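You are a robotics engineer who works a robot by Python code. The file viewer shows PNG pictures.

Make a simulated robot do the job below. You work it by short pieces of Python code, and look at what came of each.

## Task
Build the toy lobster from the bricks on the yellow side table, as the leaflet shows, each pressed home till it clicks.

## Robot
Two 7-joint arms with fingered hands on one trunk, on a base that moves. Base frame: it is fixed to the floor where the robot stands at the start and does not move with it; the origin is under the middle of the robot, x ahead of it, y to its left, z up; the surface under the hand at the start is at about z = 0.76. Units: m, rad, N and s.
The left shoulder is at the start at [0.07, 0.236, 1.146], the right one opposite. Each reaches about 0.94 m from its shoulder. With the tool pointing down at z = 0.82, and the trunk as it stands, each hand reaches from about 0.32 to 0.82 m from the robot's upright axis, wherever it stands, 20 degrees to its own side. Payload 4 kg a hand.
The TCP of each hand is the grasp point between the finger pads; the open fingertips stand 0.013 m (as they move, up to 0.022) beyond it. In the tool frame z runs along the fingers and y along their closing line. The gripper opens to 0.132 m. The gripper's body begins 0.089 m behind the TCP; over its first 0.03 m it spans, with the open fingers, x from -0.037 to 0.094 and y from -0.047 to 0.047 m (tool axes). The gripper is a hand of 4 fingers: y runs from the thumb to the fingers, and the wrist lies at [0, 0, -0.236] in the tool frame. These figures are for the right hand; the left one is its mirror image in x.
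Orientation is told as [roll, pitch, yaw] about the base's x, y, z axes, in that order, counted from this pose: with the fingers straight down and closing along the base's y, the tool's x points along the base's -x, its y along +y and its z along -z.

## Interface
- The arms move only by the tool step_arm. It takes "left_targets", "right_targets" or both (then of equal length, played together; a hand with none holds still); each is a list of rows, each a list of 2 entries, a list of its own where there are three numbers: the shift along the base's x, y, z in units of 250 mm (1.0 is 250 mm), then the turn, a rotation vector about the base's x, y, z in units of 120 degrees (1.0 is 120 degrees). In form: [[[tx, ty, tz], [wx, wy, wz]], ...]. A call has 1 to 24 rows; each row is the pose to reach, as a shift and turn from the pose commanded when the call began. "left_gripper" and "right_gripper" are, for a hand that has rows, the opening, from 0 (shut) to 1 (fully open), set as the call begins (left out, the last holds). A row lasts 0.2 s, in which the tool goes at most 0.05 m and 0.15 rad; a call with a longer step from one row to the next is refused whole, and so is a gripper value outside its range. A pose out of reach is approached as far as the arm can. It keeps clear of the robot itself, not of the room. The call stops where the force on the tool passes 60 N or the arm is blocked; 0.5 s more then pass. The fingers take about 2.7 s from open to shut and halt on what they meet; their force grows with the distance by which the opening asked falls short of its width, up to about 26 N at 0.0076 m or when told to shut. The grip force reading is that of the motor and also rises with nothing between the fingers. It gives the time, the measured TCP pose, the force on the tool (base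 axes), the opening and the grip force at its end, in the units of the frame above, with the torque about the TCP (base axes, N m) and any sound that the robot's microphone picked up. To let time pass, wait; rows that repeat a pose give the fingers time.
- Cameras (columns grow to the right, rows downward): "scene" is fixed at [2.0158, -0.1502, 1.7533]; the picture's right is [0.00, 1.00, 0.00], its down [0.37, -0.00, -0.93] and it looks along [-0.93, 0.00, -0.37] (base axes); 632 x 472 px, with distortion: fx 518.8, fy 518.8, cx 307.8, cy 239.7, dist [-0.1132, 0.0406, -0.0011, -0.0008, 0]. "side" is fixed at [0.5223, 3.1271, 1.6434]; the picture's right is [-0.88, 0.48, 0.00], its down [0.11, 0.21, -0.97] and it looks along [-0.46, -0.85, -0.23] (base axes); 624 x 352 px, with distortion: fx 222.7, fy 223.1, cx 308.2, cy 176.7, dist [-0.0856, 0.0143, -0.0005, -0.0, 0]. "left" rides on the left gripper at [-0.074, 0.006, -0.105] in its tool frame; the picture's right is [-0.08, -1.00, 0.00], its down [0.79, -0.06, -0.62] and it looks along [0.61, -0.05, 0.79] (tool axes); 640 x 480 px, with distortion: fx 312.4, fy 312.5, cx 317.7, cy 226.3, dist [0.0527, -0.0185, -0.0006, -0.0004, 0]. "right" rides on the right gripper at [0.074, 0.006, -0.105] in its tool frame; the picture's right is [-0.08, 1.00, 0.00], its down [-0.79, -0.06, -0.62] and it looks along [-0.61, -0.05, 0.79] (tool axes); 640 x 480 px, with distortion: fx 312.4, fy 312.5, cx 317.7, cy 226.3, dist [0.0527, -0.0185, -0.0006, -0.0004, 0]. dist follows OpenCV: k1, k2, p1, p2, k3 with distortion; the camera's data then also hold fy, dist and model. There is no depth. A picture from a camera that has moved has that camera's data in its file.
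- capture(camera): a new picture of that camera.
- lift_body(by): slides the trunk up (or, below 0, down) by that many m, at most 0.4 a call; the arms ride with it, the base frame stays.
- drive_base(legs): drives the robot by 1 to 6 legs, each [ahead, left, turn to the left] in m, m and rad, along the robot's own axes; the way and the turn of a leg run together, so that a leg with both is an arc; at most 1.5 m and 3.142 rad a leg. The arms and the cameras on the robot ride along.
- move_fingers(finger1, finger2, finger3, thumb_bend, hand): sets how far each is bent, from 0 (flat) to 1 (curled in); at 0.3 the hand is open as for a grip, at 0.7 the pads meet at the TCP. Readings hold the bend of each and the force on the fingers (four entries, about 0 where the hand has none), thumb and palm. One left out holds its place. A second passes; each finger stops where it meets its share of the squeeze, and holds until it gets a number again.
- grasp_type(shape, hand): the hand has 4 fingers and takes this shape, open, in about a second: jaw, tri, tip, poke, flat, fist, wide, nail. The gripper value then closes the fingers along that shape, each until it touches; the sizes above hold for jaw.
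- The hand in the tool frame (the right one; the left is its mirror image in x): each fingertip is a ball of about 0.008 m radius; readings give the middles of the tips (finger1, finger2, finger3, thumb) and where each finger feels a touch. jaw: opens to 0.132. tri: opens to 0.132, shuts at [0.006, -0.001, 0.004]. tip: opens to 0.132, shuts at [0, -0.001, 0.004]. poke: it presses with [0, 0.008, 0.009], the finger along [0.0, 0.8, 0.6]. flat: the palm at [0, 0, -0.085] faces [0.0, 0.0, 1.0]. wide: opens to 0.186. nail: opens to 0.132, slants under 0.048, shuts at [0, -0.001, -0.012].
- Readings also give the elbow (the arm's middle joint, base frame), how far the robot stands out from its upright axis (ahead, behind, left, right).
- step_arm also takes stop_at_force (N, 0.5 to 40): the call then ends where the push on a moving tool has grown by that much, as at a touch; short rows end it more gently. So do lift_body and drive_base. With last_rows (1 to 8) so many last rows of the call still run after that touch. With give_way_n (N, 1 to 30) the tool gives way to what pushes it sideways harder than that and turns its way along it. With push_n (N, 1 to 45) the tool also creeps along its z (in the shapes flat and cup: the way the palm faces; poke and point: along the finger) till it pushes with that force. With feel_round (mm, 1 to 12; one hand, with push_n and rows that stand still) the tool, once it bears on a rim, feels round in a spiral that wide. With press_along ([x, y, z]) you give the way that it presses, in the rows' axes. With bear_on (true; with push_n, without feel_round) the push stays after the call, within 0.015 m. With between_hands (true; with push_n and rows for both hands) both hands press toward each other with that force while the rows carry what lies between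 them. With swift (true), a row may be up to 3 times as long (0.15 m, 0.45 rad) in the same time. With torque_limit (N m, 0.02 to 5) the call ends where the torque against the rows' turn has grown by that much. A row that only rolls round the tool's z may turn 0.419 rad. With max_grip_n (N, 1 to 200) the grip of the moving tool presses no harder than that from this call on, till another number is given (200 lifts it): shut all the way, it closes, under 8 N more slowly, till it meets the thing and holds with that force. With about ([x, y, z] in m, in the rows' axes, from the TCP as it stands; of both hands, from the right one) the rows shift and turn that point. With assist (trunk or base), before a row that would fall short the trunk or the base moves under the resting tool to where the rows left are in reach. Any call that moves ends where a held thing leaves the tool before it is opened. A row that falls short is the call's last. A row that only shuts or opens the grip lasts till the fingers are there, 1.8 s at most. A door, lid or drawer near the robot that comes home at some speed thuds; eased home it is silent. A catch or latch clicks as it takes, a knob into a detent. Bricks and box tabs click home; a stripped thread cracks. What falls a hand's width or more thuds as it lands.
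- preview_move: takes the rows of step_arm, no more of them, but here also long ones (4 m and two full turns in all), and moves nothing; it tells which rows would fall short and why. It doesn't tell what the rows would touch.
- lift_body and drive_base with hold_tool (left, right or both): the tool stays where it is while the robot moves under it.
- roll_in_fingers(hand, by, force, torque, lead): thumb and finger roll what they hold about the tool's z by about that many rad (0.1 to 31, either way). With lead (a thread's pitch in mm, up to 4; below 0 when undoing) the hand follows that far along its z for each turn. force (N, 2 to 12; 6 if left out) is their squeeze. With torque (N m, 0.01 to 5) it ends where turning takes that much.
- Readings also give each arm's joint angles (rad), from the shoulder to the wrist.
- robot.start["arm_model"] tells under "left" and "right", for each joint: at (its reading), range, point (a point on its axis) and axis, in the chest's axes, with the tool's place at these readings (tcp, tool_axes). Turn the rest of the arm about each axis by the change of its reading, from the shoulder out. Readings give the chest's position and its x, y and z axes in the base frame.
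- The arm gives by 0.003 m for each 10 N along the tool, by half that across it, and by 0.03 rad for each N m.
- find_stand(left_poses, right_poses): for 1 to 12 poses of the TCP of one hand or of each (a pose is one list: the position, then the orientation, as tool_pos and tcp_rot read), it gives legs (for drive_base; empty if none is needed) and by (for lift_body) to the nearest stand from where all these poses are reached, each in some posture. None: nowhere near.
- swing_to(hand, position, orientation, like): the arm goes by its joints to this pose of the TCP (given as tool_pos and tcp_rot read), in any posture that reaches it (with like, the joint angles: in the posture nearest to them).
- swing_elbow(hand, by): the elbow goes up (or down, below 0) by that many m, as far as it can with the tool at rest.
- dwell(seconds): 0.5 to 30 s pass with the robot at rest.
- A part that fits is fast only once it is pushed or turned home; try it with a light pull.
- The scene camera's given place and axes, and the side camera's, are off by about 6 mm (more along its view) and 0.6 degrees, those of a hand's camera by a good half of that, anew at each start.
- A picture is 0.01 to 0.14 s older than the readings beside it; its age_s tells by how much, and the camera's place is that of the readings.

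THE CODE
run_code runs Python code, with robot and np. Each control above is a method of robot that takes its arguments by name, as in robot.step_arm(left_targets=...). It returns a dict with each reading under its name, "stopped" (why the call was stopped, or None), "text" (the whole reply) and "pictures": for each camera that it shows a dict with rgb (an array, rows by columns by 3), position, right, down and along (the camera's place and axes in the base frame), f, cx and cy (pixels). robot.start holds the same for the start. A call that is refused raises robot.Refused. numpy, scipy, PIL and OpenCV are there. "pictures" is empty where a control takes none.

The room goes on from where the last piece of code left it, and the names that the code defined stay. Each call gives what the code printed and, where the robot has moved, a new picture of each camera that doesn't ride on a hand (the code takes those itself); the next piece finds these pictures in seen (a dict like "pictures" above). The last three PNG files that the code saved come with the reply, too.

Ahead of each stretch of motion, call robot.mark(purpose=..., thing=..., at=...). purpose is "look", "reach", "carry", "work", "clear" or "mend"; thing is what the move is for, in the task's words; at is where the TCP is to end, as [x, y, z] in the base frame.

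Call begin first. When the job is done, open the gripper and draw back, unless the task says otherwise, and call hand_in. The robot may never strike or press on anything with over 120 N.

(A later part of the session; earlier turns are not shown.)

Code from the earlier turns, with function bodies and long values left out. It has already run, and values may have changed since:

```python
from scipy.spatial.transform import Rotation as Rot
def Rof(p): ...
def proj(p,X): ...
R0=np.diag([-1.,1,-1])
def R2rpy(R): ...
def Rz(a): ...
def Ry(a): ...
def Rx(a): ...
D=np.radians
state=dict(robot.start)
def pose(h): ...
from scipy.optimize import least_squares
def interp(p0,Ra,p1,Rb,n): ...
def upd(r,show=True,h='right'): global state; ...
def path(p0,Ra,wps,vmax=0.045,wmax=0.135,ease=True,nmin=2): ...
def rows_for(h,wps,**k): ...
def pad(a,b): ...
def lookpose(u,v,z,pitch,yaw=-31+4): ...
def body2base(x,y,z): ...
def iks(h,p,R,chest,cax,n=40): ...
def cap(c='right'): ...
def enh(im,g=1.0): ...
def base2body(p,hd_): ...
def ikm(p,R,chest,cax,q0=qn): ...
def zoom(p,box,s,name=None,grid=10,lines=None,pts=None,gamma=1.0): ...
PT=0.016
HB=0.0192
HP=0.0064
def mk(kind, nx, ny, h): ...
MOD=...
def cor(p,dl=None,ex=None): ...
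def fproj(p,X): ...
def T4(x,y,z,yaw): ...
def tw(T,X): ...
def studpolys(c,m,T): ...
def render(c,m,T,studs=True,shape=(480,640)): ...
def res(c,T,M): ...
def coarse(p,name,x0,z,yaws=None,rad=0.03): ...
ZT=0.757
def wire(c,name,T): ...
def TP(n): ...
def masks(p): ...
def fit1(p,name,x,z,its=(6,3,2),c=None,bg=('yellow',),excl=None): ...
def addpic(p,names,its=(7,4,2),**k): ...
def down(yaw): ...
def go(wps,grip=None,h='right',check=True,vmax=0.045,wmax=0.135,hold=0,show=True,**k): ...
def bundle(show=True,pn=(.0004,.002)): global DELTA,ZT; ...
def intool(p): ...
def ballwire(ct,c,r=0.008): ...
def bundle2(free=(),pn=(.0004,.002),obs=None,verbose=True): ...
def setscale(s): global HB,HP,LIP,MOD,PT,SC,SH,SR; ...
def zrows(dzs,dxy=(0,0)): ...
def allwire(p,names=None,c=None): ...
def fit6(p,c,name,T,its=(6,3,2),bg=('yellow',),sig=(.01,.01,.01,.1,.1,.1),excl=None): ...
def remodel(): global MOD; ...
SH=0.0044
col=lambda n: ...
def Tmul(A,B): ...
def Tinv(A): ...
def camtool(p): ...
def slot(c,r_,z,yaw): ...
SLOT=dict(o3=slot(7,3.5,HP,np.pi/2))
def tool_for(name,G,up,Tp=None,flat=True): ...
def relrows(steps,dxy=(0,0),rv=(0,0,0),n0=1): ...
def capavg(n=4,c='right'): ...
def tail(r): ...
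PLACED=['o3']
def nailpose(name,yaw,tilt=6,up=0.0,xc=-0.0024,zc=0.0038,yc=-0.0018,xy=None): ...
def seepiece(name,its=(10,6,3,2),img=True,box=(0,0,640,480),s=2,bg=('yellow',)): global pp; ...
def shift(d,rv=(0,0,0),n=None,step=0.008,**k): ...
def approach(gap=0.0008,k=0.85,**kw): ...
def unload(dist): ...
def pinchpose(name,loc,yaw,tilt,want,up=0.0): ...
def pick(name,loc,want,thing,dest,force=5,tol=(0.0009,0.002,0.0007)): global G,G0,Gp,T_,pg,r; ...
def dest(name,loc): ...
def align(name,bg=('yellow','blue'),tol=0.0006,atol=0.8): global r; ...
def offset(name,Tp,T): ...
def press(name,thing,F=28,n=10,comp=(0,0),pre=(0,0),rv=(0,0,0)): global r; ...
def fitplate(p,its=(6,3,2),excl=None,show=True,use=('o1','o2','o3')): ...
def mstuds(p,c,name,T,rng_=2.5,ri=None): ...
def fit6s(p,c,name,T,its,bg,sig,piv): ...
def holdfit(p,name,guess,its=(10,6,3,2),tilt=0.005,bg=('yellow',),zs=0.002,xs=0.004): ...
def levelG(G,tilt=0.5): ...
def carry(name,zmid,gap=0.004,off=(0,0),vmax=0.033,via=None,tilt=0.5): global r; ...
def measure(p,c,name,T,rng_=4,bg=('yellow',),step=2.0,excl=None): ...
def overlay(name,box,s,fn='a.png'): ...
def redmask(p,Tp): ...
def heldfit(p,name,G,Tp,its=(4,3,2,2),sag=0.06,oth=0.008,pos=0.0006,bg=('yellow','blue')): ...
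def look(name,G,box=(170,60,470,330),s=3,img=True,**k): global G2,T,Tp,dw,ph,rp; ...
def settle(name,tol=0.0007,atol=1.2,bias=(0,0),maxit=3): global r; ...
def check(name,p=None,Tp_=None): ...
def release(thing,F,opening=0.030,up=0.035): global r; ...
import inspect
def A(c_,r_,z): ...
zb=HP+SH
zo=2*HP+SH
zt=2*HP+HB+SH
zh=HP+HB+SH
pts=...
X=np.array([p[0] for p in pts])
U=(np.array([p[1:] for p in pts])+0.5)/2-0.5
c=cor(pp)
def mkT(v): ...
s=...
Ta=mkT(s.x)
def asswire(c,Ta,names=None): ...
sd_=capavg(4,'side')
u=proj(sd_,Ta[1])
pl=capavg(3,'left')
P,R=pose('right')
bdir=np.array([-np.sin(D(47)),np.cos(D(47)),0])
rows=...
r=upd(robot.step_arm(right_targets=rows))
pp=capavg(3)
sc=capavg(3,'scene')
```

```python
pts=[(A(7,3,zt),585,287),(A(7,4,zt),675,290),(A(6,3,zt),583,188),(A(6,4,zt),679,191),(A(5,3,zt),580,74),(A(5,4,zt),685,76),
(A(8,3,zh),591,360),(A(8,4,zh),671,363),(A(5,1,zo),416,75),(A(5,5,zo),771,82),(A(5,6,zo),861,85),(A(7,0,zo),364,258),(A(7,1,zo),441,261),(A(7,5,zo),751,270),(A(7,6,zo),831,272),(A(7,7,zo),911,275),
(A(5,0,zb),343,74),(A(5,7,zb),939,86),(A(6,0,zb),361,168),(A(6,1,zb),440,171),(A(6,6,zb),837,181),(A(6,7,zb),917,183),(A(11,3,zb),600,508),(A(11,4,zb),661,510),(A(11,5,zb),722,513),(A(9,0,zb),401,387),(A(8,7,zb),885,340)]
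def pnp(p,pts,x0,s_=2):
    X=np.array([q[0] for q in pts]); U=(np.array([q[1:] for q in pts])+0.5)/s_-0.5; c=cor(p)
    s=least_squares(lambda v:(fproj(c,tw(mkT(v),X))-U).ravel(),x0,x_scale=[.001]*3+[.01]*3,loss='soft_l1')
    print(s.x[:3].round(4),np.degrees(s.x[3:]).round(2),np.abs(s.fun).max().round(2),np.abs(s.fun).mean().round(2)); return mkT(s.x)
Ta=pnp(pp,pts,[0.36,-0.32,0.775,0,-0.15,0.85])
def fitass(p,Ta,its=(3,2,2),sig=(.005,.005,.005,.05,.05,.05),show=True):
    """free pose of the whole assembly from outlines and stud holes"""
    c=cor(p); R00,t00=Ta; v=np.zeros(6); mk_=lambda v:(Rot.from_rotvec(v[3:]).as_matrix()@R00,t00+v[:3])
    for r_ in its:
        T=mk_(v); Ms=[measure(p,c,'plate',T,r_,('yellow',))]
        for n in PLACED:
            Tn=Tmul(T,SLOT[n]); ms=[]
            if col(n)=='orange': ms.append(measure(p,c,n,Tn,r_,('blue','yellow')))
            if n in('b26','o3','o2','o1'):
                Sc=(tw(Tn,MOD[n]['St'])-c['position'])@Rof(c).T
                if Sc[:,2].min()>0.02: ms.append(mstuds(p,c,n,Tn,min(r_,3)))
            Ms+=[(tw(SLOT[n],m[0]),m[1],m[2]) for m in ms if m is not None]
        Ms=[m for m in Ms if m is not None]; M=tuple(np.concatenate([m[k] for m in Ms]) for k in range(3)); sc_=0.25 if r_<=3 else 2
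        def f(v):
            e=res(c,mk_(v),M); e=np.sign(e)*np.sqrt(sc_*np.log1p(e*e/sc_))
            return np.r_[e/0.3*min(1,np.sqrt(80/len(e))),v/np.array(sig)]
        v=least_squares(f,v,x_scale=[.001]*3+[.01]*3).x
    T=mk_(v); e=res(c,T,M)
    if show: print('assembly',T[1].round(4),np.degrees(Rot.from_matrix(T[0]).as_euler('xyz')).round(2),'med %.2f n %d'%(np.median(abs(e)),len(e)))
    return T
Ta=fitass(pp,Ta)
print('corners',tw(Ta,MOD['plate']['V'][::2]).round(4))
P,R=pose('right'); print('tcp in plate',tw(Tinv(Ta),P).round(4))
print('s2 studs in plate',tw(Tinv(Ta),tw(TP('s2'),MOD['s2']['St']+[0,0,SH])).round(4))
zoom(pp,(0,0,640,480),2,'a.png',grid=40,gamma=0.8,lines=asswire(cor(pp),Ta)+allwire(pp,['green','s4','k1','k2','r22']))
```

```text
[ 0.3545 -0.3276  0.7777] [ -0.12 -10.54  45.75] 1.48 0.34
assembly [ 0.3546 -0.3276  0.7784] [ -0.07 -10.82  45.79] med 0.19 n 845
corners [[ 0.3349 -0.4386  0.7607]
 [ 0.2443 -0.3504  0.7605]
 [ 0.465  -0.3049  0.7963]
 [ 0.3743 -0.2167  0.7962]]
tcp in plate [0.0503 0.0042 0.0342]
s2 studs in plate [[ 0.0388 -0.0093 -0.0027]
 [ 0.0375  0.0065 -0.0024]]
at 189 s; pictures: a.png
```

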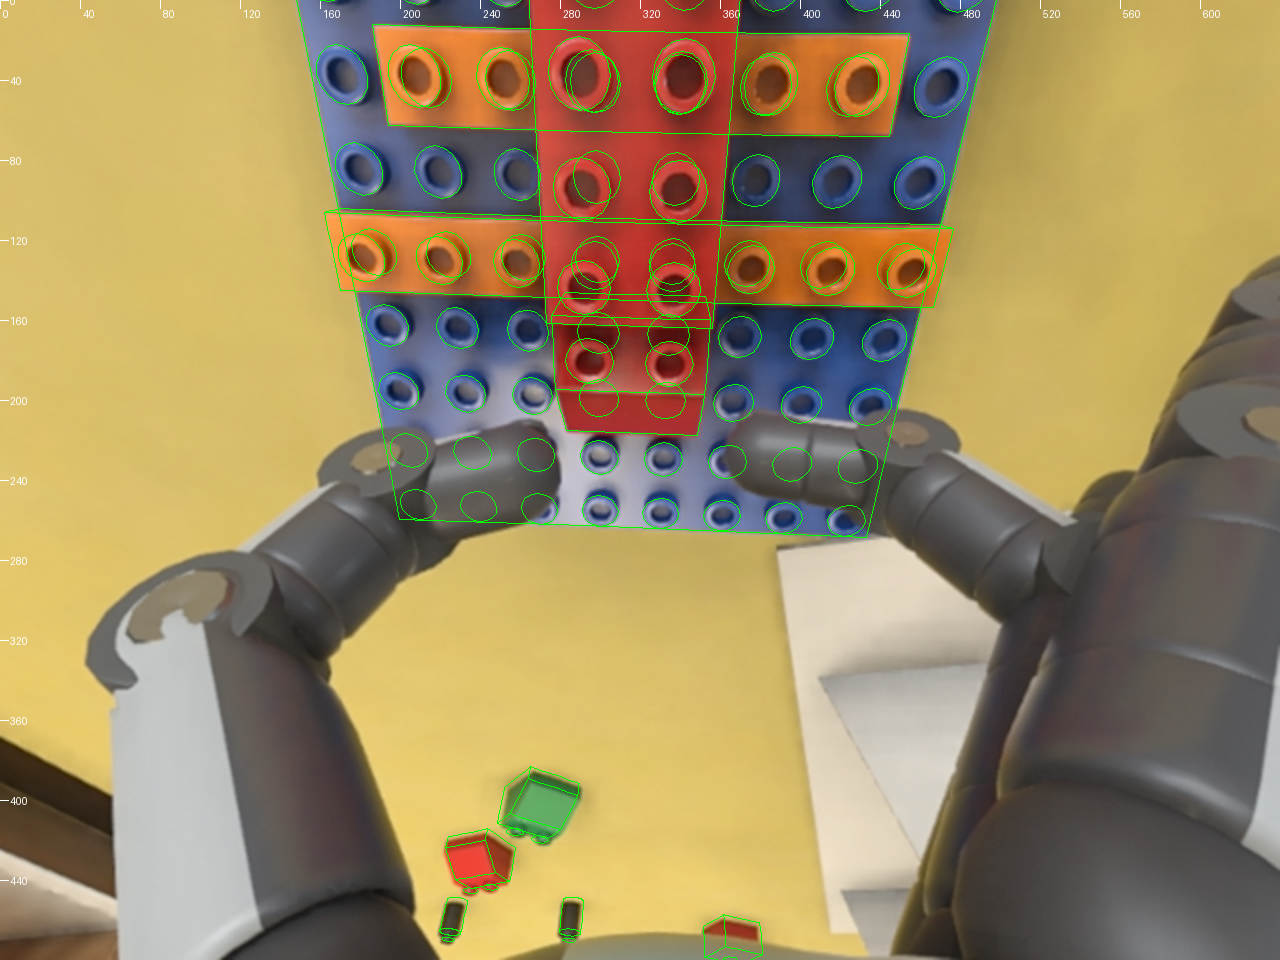

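```python
Rg=Ta[0]@Rx(D(1))@R0
Pg=tw(Ta,np.array([-0.009,0.0006,0.0155]))
robot.mark(purpose='mend',thing='lobster on its baseplate',at=Pg.round(4).tolist())
r=go([(tw(Ta,np.array([0.025,0.002,0.042])),interp(*pose('right'),Pg,Rg,2)[0][1]),(tw(Ta,np.array([-0.009,0.0006,0.034])),Rg)],grip=0.041,vmax=0.02)
print(r['right_finger forces'],r.get('right_touch'),r['right_fingertips'])
pp=capavg(3); Ta=fitass(pp,Ta,its=(5,3,2))
Tt=camtool(pp); print('tcp in plate',tw(Tinv(Ta),Tt[1]).round(4))
for t in state['right_fingertips']: print(tw(Tinv(Ta),tw(Tt,np.array(t))).round(4))
print(np.degrees(Rot.from_matrix(Ta[0].T@Tt[0]@R0).as_euler('xyz')))
zoom(pp,(0,0,640,480),2,'a.png',grid=40,gamma=0.8,lines=asswire(cor(pp),Ta,['b26','o2','o3','s1']))
```

```text
t 189.9 stop None pos [0.3439, -0.3376, 0.8109] rot [0.01, -0.189, 0.793] F [-0.5, 0.3, 0.5] M [-0.01, -0.01, -0.01] w 0.0398 ff 0.2
[0.0, 0.0, 0.0, 0.1, 0.0, 0.0] None [[0.0231, 0.101, -0.0106], [0.0003, 0.029, -0.0111], [-0.0234, 0.0961, -0.0072], [0.0006, -0.0304, -0.0113]]
assembly [ 0.3519 -0.3278  0.7785] [  0.07 -10.9   45.79] med 0.22 n 1018
tcp in plate [-0.0081  0.0001  0.0348]
[-0.0307  0.1011  0.0465]
[-0.0083  0.029   0.0462]
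[0.0157 0.096  0.043 ]
[-0.0089 -0.0304  0.0458]
[ 0.6156  0.0598 -0.2761]
at 190 s; pictures: scene, side, a.png
```

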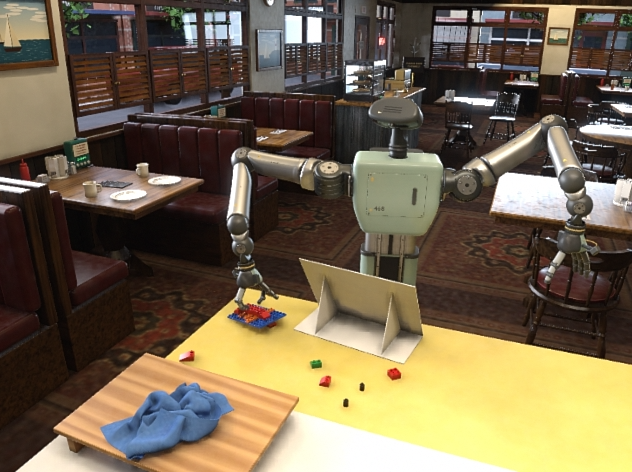

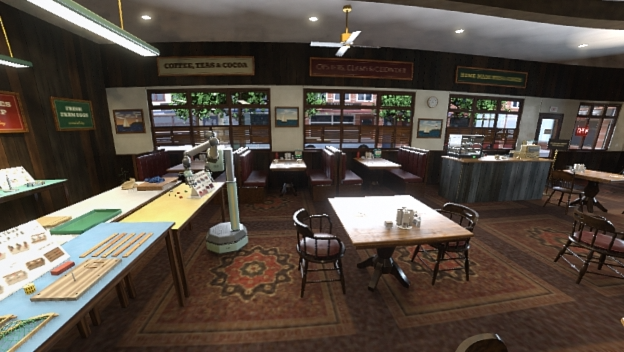

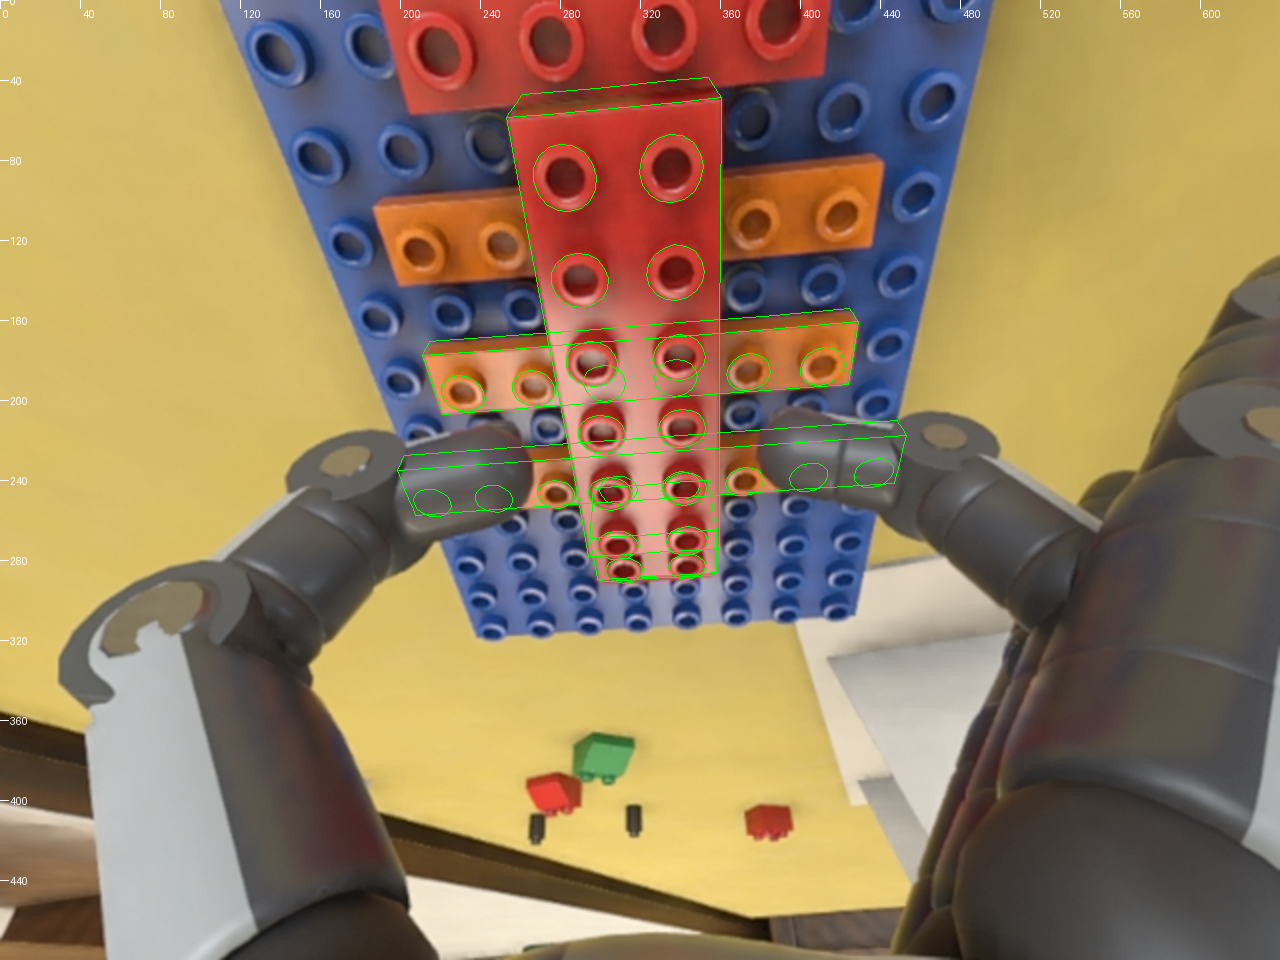

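```python
d=Ta[0]@(np.array([-0.0092,0.0007,0.0160])-tw(Tinv(Ta),Tt[1]))
r=shift(d,step=0.007); print(r['right_finger forces'],r.get('right_touch'))
pp=capavg(3); Ta=fitass(pp,Ta,its=(4,3,2)); Tt=camtool(pp); q=tw(Tinv(Ta),Tt[1]); print('tcp in plate',q.round(4))
if abs(q[2]-0.016)<0.0015 and abs(q[1]-0.0007)<0.002 and max(r['right_finger forces'])<1:
    r=upd(robot.step_arm(right_targets=zrows([0.0]),right_gripper=0.0,max_grip_n=12)); print(r['right_finger forces'],r.get('right_touch'),r['right_fingertips'])
    pp=capavg(3); Ta=fitass(pp,Ta,its=(4,3,2)); Tt=camtool(pp)
    for t in state['right_fingertips']: print(tw(Tinv(Ta),tw(Tt,np.array(t))).round(4))
zoom(pp,(100,60,540,330),3,'a.png',grid=40,gamma=0.8)
```

```text
t 191.0 stop None pos [0.3461, -0.3355, 0.7913] rot [0.01, -0.187, 0.794] F [0.6, 0.2, 0.4] M [0.02, 0.01, -0.01] w 0.0398 ff 0.0
[0.0, 0.0, 0.0, 0.1, 0.1, 0.0] None
assembly [ 0.353  -0.3278  0.7785] [  0.02 -10.68  45.88] med 0.22 n 1041
tcp in plate [-0.0089  0.0002  0.0159]
t 192.1 stop None pos [0.3461, -0.3356, 0.7912] rot [0.009, -0.187, 0.794] F [0.8, 0.1, 0.5] M [-0.05, 0.0, 0.0] w 0.0282 ff 12.4
[0.0, 5.7, 0.0, 0.1, 5.7, 0.0] [None, [-0.0003, 0.0135, -0.0128], None, [-0.0004, -0.0167, -0.0128]] [[0.0231, 0.0982, -0.0085], [-0.0006, 0.02, -0.0113], [-0.0232, 0.0958, -0.0062], [0.0001, -0.025, -0.0132]]
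assembly [ 0.3535 -0.3289  0.7785] [  0.58 -10.15  45.84] med 0.22 n 991
[-0.0313  0.0997  0.0239]
[-0.008   0.0214  0.0269]
[0.015  0.0971 0.022 ]
[-0.009  -0.0236  0.0287]
at 192 s; pictures: scene, side, a.png
```

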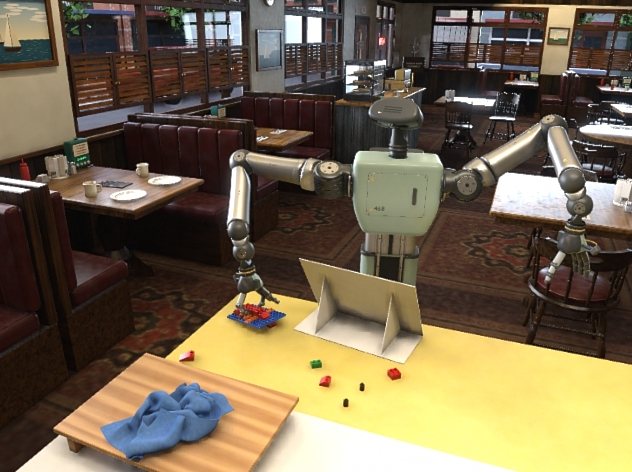

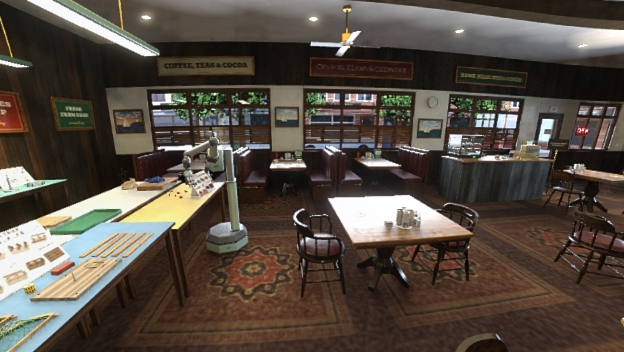

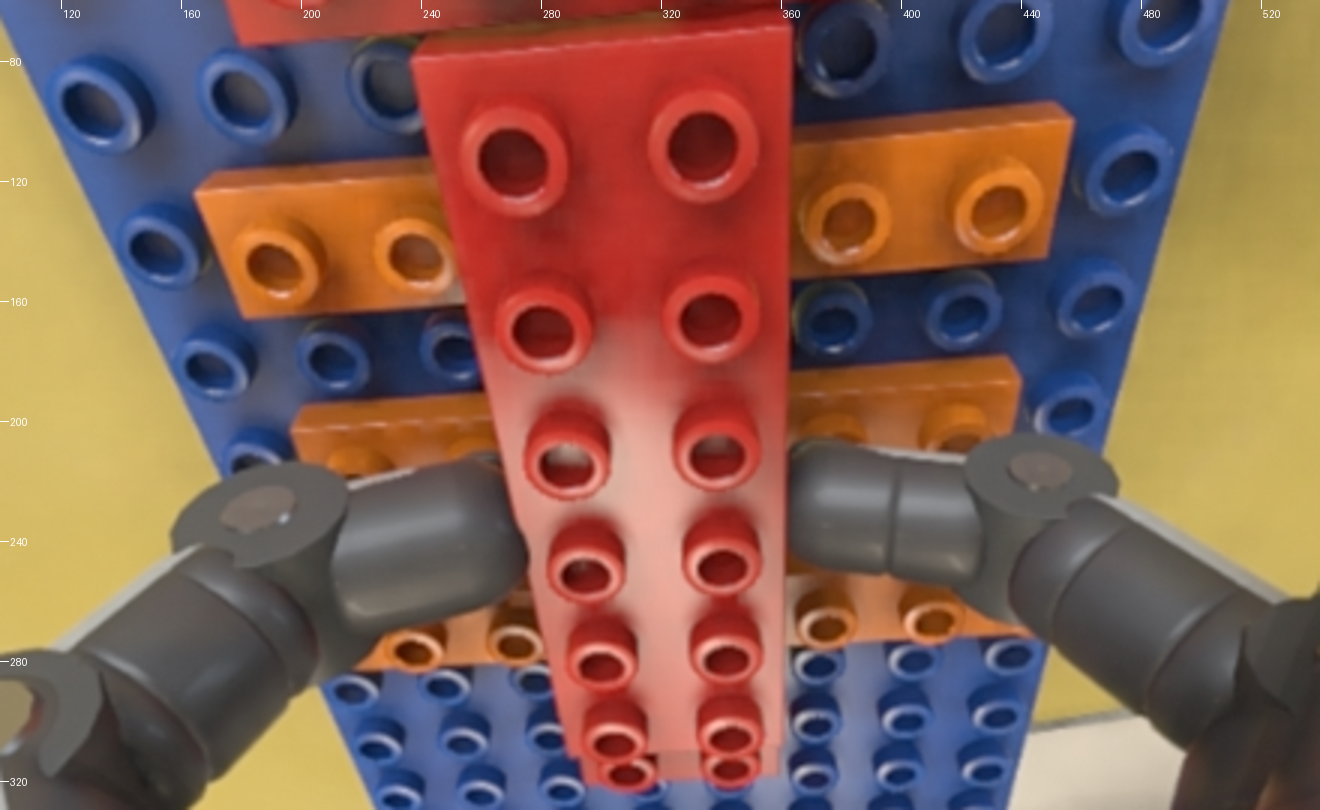

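```python
Ga=Tmul(Tinv(Tt),Ta)
P,R=pose('right')
Tgoal=T4(0.668,-0.330,ZT,D(74.8))
Tt_goal=Tmul(Tgoal,Tinv(Ga)); print(Tt_goal[1],np.degrees(R2rpy(Tt_goal[0])))
robot.mark(purpose='mend',thing='lobster on its baseplate',at=Tt_goal[1].round(4).tolist())
Rl=Rz(D(45.8))@Ga[0].T
r=go([(P+[0,0,0.008],R),(P+[0,0,0.030],Rl)],vmax=0.008,wmax=0.06,max_grip_n=16)
print(r['right_finger forces'],r.get('right_touch'),r['right_fingertips'])
pp=capavg(3); Tt=camtool(pp); Ta=fitass(pp,Tmul(Tt,Ga),its=(8,5,3,2))
print('corners',tw(Ta,MOD['plate']['V'][::2]).round(4))
for t in state['right_fingertips']: print(tw(Tinv(Ta),tw(Tt,np.array(t))).round(4))
zoom(pp,(0,0,640,480),2,'a.png',grid=40,gamma=0.8,lines=asswire(cor(pp),Ta,['b26','o2','o3','s1']))
sc=capavg(3,'scene'); zoom(sc,(188,270,328,360),8,'b.png',grid=20)
```

```text
[ 0.6644 -0.338   0.7752] [ 0.0534 -0.4946 74.4909]
t 193.7 stop None pos [0.3443, -0.3362, 0.8217] rot [0.007, -0.008, 0.794] F [-0.6, -0.2, -0.8] M [0.02, 0.0, 0.01] w 0.0253 ff 16.3
[0.0, 14.2, 0.0, 0.1, 14.1, 0.0] [None, [0.0004, 0.0147, -0.0113], None, [-0.0005, -0.0161, -0.0138]] [[0.022, 0.0778, 0.0038], [-0.0001, 0.0202, -0.0114], [-0.0235, 0.0781, 0.0038], [0.0003, -0.0231, -0.0132]]
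assembly [ 0.351  -0.3304  0.8069] [-0.46  0.98 45.83] med 0.21 n 961
corners [[ 0.3303 -0.4425  0.809 ]
 [ 0.2395 -0.3544  0.808 ]
 [ 0.4625 -0.3064  0.8058]
 [ 0.3718 -0.2182  0.8047]]
[-0.0301  0.0782  0.013 ]
[-0.0085  0.0203  0.0278]
[0.0154 0.0783 0.0141]
[-0.0091 -0.0231  0.0288]
at 194 s; pictures: scene, side, a.png, b.png
```

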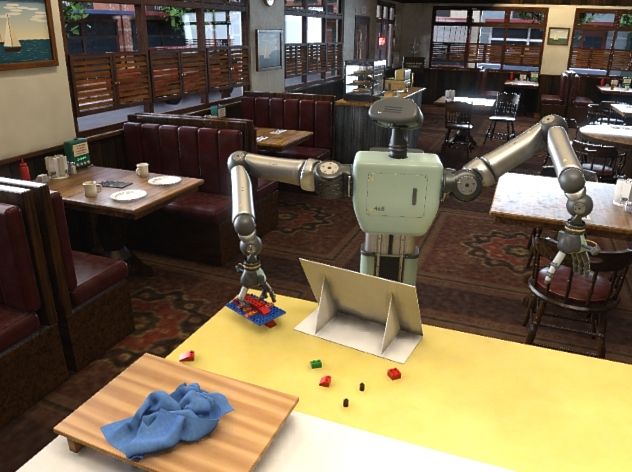

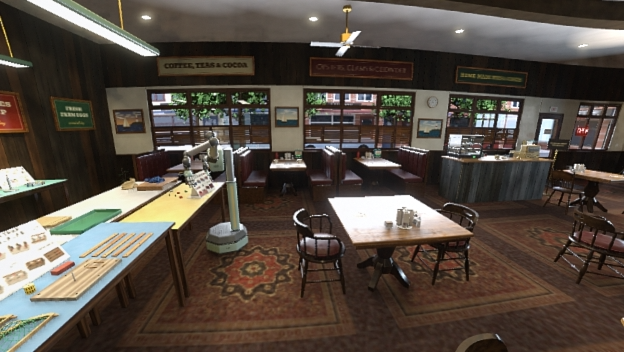

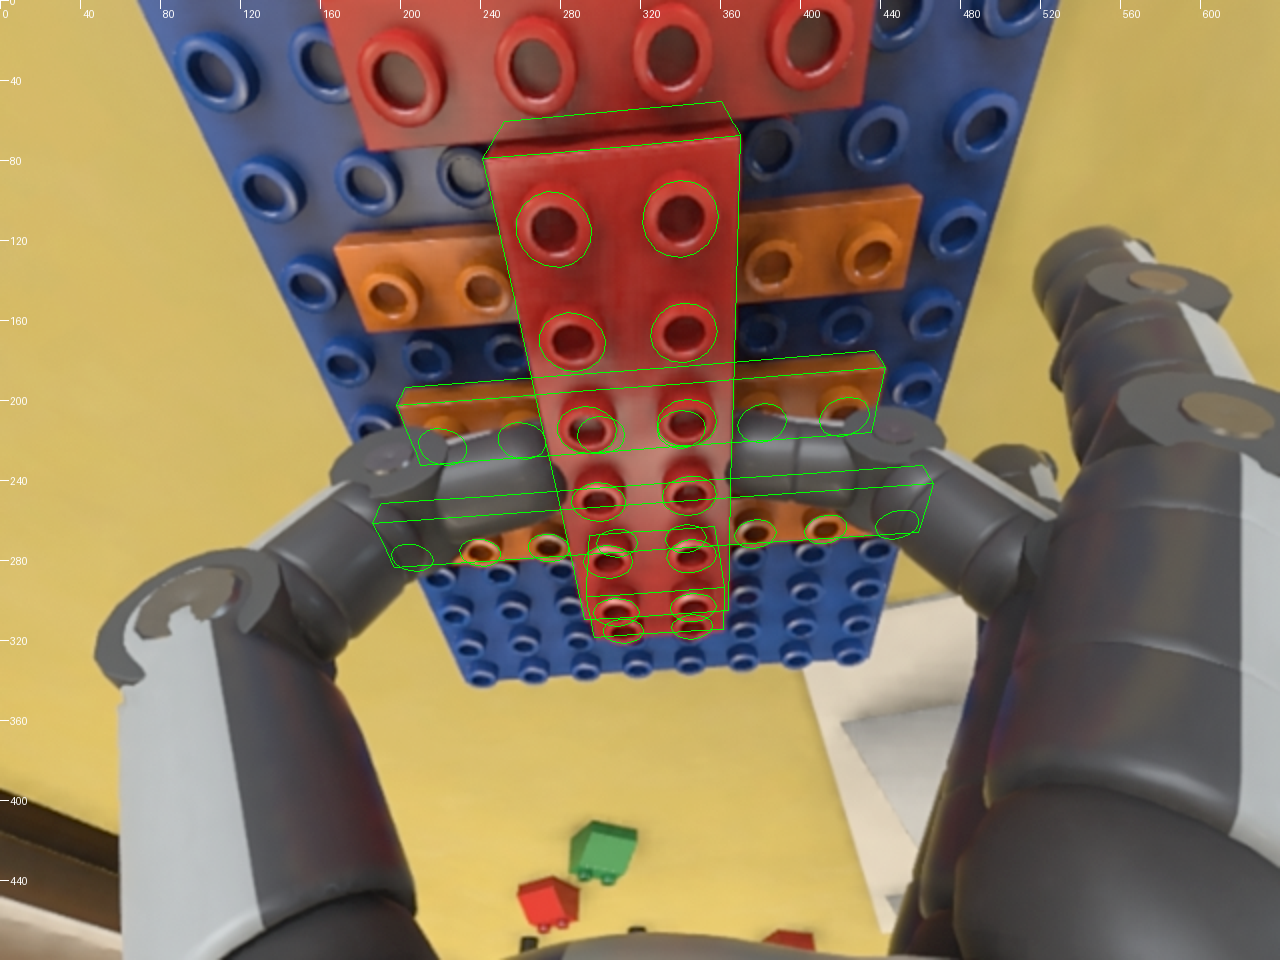

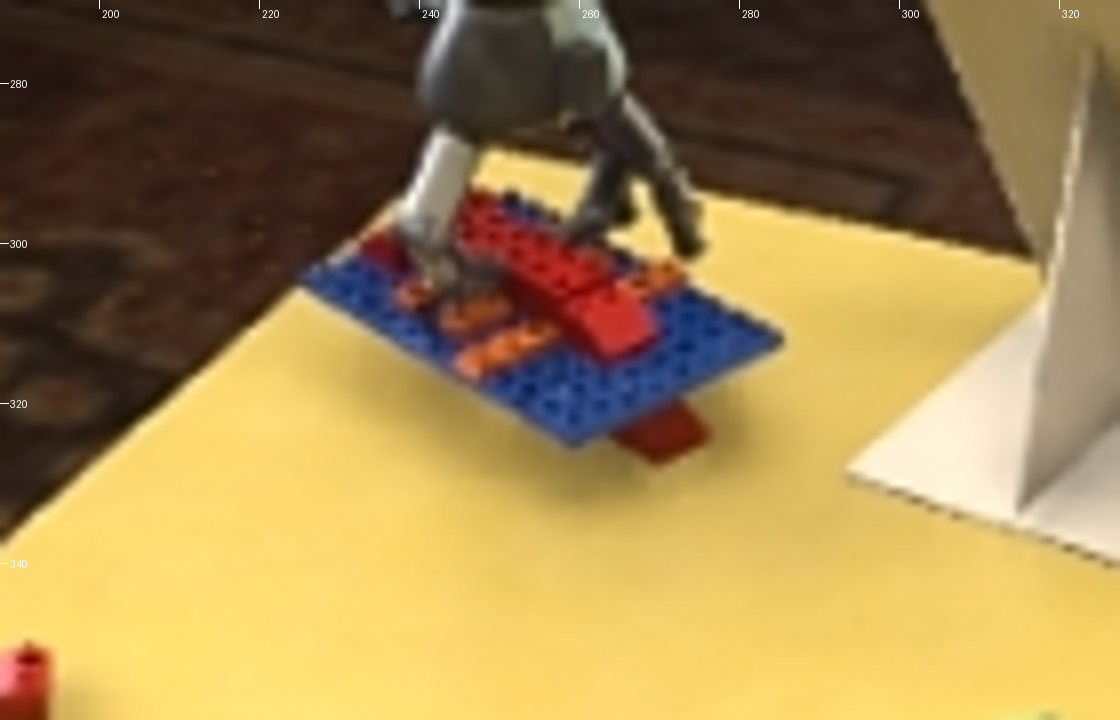

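```python
Ga=Tmul(Tinv(Tt),Ta)
Tt_goal=Tmul(T4(0.667,-0.330,ZT,D(74.8)),Tinv(Ga)); print(Tt_goal[1],np.degrees(R2rpy(Tt_goal[0])))
P,R=pose('right'); tp,tR=Tt_goal
r=go([(np.r_[P[:2]+(tp[:2]-P[:2])*0.9,P[2]-0.008],tR),(tp+[0,0,0.02],tR),(tp+[0,0,0.006],tR)],vmax=0.028,wmax=0.08)
print(r['right_finger forces'],r.get('right_touch'),r['right_fingertips'])
pp=capavg(3); Tt=camtool(pp); Ta=fitass(pp,Tmul(Tt,Ga),its=(8,5,3,2))
print('corners',tw(Ta,MOD['plate']['V'][::2]).round(4))
for t in state['right_fingertips']: print(tw(Tinv(Ta),tw(Tt,np.array(t))).round(4))
zoom(pp,(0,0,640,480),2,'a.png',grid=40,gamma=0.8,lines=asswire(cor(pp),Ta,['b26','o2','o3','s1']))
```

```text
[ 0.6645 -0.3381  0.7757] [ 0.9615 -1.4308 74.5723]
Traceback (most recent call last):
  File "code95", line 4, in <module>
    r=go([(np.r_[P[:2]+(tp[:2]-P[:2])*0.9,P[2]-0.008],tR),(tp+[0,0,0.02],tR),(tp+[0,0,0.006],tR)],vmax=0.028,wmax=0.08)
                        ~~~~~~^~~~~~
ValueError: operands could not be broadcast together with shapes (2,3) (2,)
at 194 s; pictures: none, as the robot has not moved
```

```python
P,R=pose('right'); tR,tp=Tt_goal
r=go([(np.r_[P[:2]+(tp[:2]-P[:2])*0.9,P[2]-0.008],tR),(tp+[0,0,0.02],tR),(tp+[0,0,0.006],tR)],vmax=0.028,wmax=0.08)
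print(r['right_finger forces'],r.get('right_touch'),r['right_fingertips'])
pp=capavg(3); Tt=camtool(pp); Ta=fitass(pp,Tmul(Tt,Ga),its=(8,5,3,2))
print('corners',tw(Ta,MOD['plate']['V'][::2]).round(4))
for t in state['right_fingertips']: print(tw(Tinv(Ta),tw(Tt,np.array(t))).round(4))
zoom(pp,(0,0,640,480),2,'a.png',grid=40,gamma=0.8,lines=asswire(cor(pp),Ta,['b26','o2','o3','s1']))
```

```text
t 196.9 stop None pos [0.6662, -0.3369, 0.7823] rot [0.015, -0.023, 1.303] F [1.2, 0.2, -0.9] M [0.0, 0.02, 0.0] w 0.0253 ff 16.1
[0.0, 14.0, 0.0, 0.0, 14.0, 0.0] [None, [-0.0003, 0.0143, -0.011], None, [-0.0003, -0.0159, -0.0117]] [[0.022, 0.0778, 0.0038], [-0.0001, 0.0202, -0.0114], [-0.0235, 0.0781, 0.0038], [0.0003, -0.0231, -0.0132]]
assembly [ 0.6671 -0.3289  0.7667] [-0.14  0.33 75.04] med 0.19 n 961
corners [[ 0.7037 -0.437   0.7674]
 [ 0.5815 -0.4043  0.7671]
 [ 0.7528 -0.2535  0.7663]
 [ 0.6305 -0.2209  0.766 ]]
[-0.03    0.0782  0.0131]
[-0.0084  0.0203  0.0279]
[0.0155 0.0784 0.0144]
[-0.009  -0.023   0.0289]
at 197 s; pictures: scene, side, a.png
```

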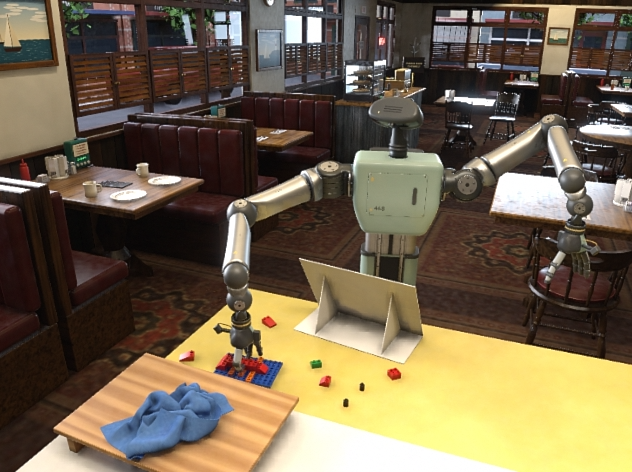

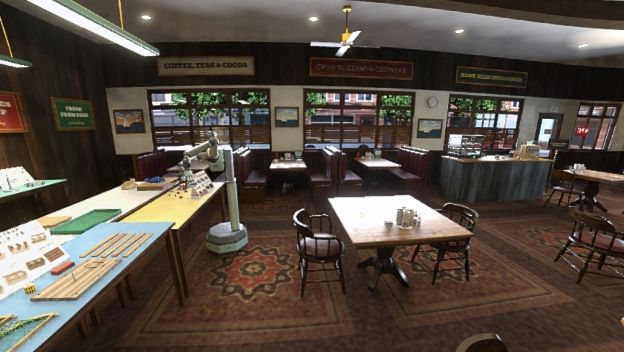

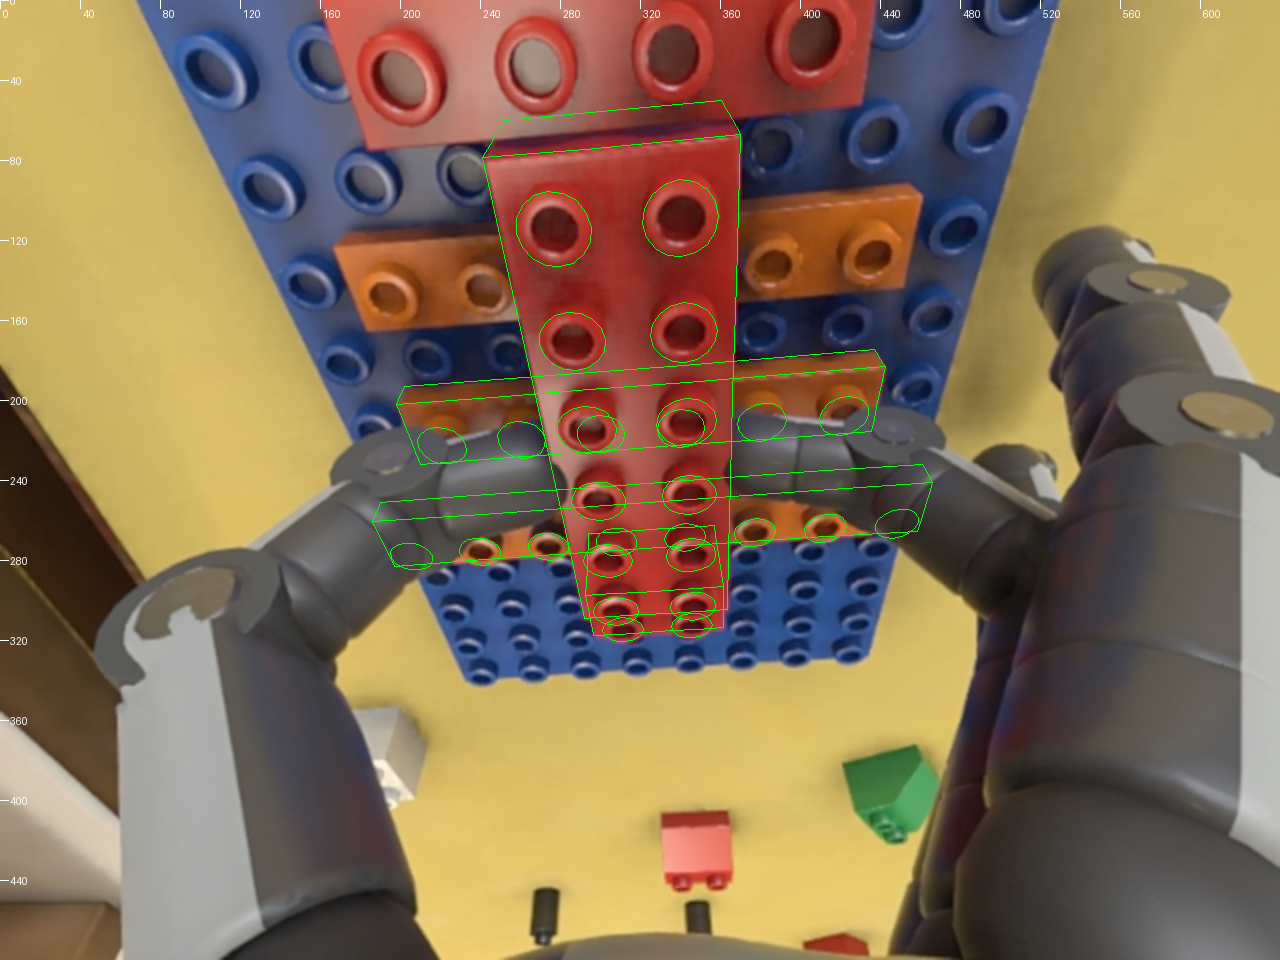

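```python
r=upd(robot.step_arm(right_targets=zrows([-0.003,-0.0055,-0.0075,-0.009,-0.0105]),stop_at_force=2.5)); print(r['right_finger forces'],r.get('right_touch')); tail(r)
if r['right_contact_force'][2]>0.3:
    P,R=pose('right'); robot.mark(purpose='clear',thing='lobster on its baseplate',at=(P+[0,0,0.04]).tolist())
    r=upd(robot.step_arm(right_targets=zrows([0.0]),right_gripper=0.042/0.132)); print(r['right_finger forces'],r.get('right_touch'),r['right_fingertips'])
    if max(r['right_finger forces'])<2.5:
        r=upd(robot.step_arm(right_targets=zrows([0.008,0.022,0.036]))); print(r['right_finger forces'],r.get('right_touch'))
pp=capavg(3); Tt=camtool(pp); Ta=fitass(pp,T4(0.6671,-0.3289,ZT,D(75)),its=(8,5,3,2))
zoom(pp,(0,0,640,480),2,'a.png',grid=40,gamma=0.8,lines=asswire(cor(pp),Ta,PLACED))
```

```text
t 198.3 stop stopped in row 4 (right hand): the force on the tool changed by as much as was asked; the commanded pose now lies on the row's line, as far along as the tool got pos [0.6657, -0.3364, 0.7762] rot [0.013, -0.023, 1.304] F [-1.0, 0.6, -0.2] M [-0.02, 0.03, -0.04] w 0.0253 ff 16.0
[0.0, 14.8, 0.1, 0.1, 14.5, 0.1] [None, [-0.0002, 0.0149, -0.011], None, [0.0006, -0.0169, -0.0124]]
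["stopped in row 4 (right hand): the force on the tool changed by as much as was asked; the commanded pose now lies on the row's line, as far along as the tool got"]
assembly [ 0.6684 -0.3295  0.7615] [-0.13 -0.24 74.93] med 0.19 n 967
at 198 s; pictures: scene, side, a.png
```

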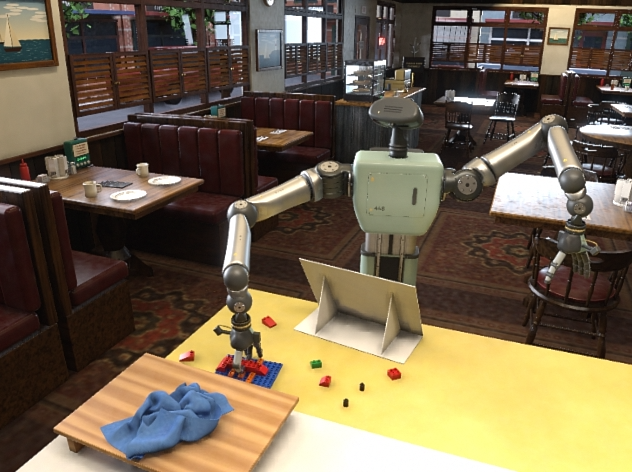

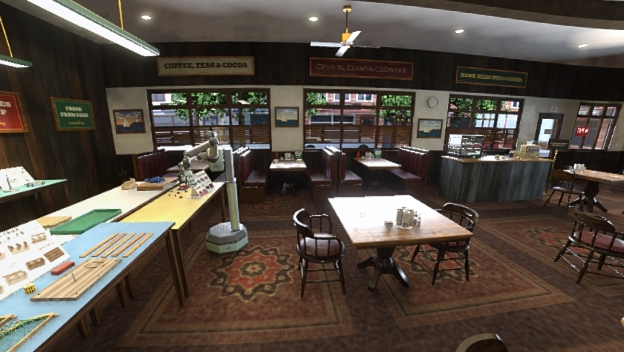

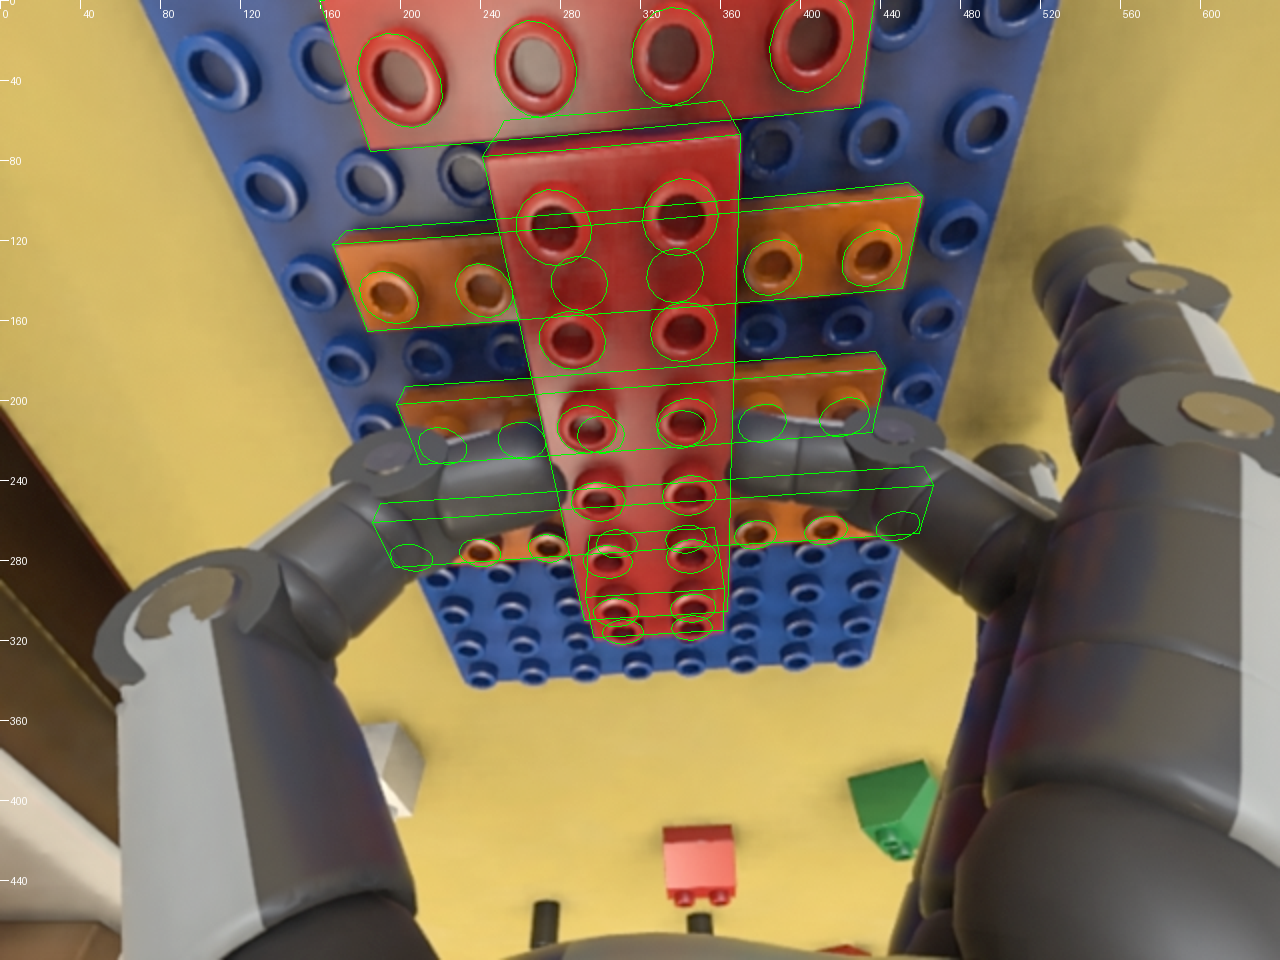

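```python
P,R=pose('right'); robot.mark(purpose='clear',thing='lobster on its baseplate',at=(P+[0,0,0.04]).tolist())
r=upd(robot.step_arm(right_targets=zrows([0.0]),right_gripper=0.042/0.132)); print(r['right_finger forces'],r.get('right_touch'),r['right_fingertips']); tail(r)
if max(r['right_finger forces'])<2.5:
    r=upd(robot.step_arm(right_targets=zrows([0.008,0.024,0.04]))); print(r['right_finger forces'],r.get('right_touch'))
pp=capavg(3); Tt=camtool(pp); Ta=fitass(pp,Ta,its=(8,5,3,2))
zoom(pp,(0,0,640,480),2,'a.png',grid=40,gamma=0.8,lines=asswire(cor(pp),Ta,PLACED))
sc=capavg(4,'scene'); zoom(sc,(170,300,330,400),8,'b.png',grid=20)
```

```text
t 200.0 stop None pos [0.6656, -0.3365, 0.7763] rot [0.013, -0.023, 1.304] F [-1.1, -0.2, 0.0] M [-0.04, -0.02, -0.03] w 0.0412 ff 0.0
[0.1, 0.1, 0.0, 0.1, 0.1, 0.0] None [[0.0234, 0.0992, -0.008], [-0.0005, 0.0293, -0.0109], [-0.023, 0.0989, -0.009], [0.0, -0.0316, -0.0122]]
[]
t 201.1 stop None pos [0.6658, -0.337, 0.8168] rot [0.012, -0.023, 1.304] F [-0.3, -0.6, 1.0] M [0.0, 0.02, -0.01] w 0.0412 ff 0.1
[0.0, 0.0, 0.0, 0.0, 0.1, 0.1] None
assembly [ 0.6674 -0.3287  0.7607] [-0.09 -0.28 74.84] med 0.20 n 983
at 201 s; pictures: scene, side, a.png, b.png
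```

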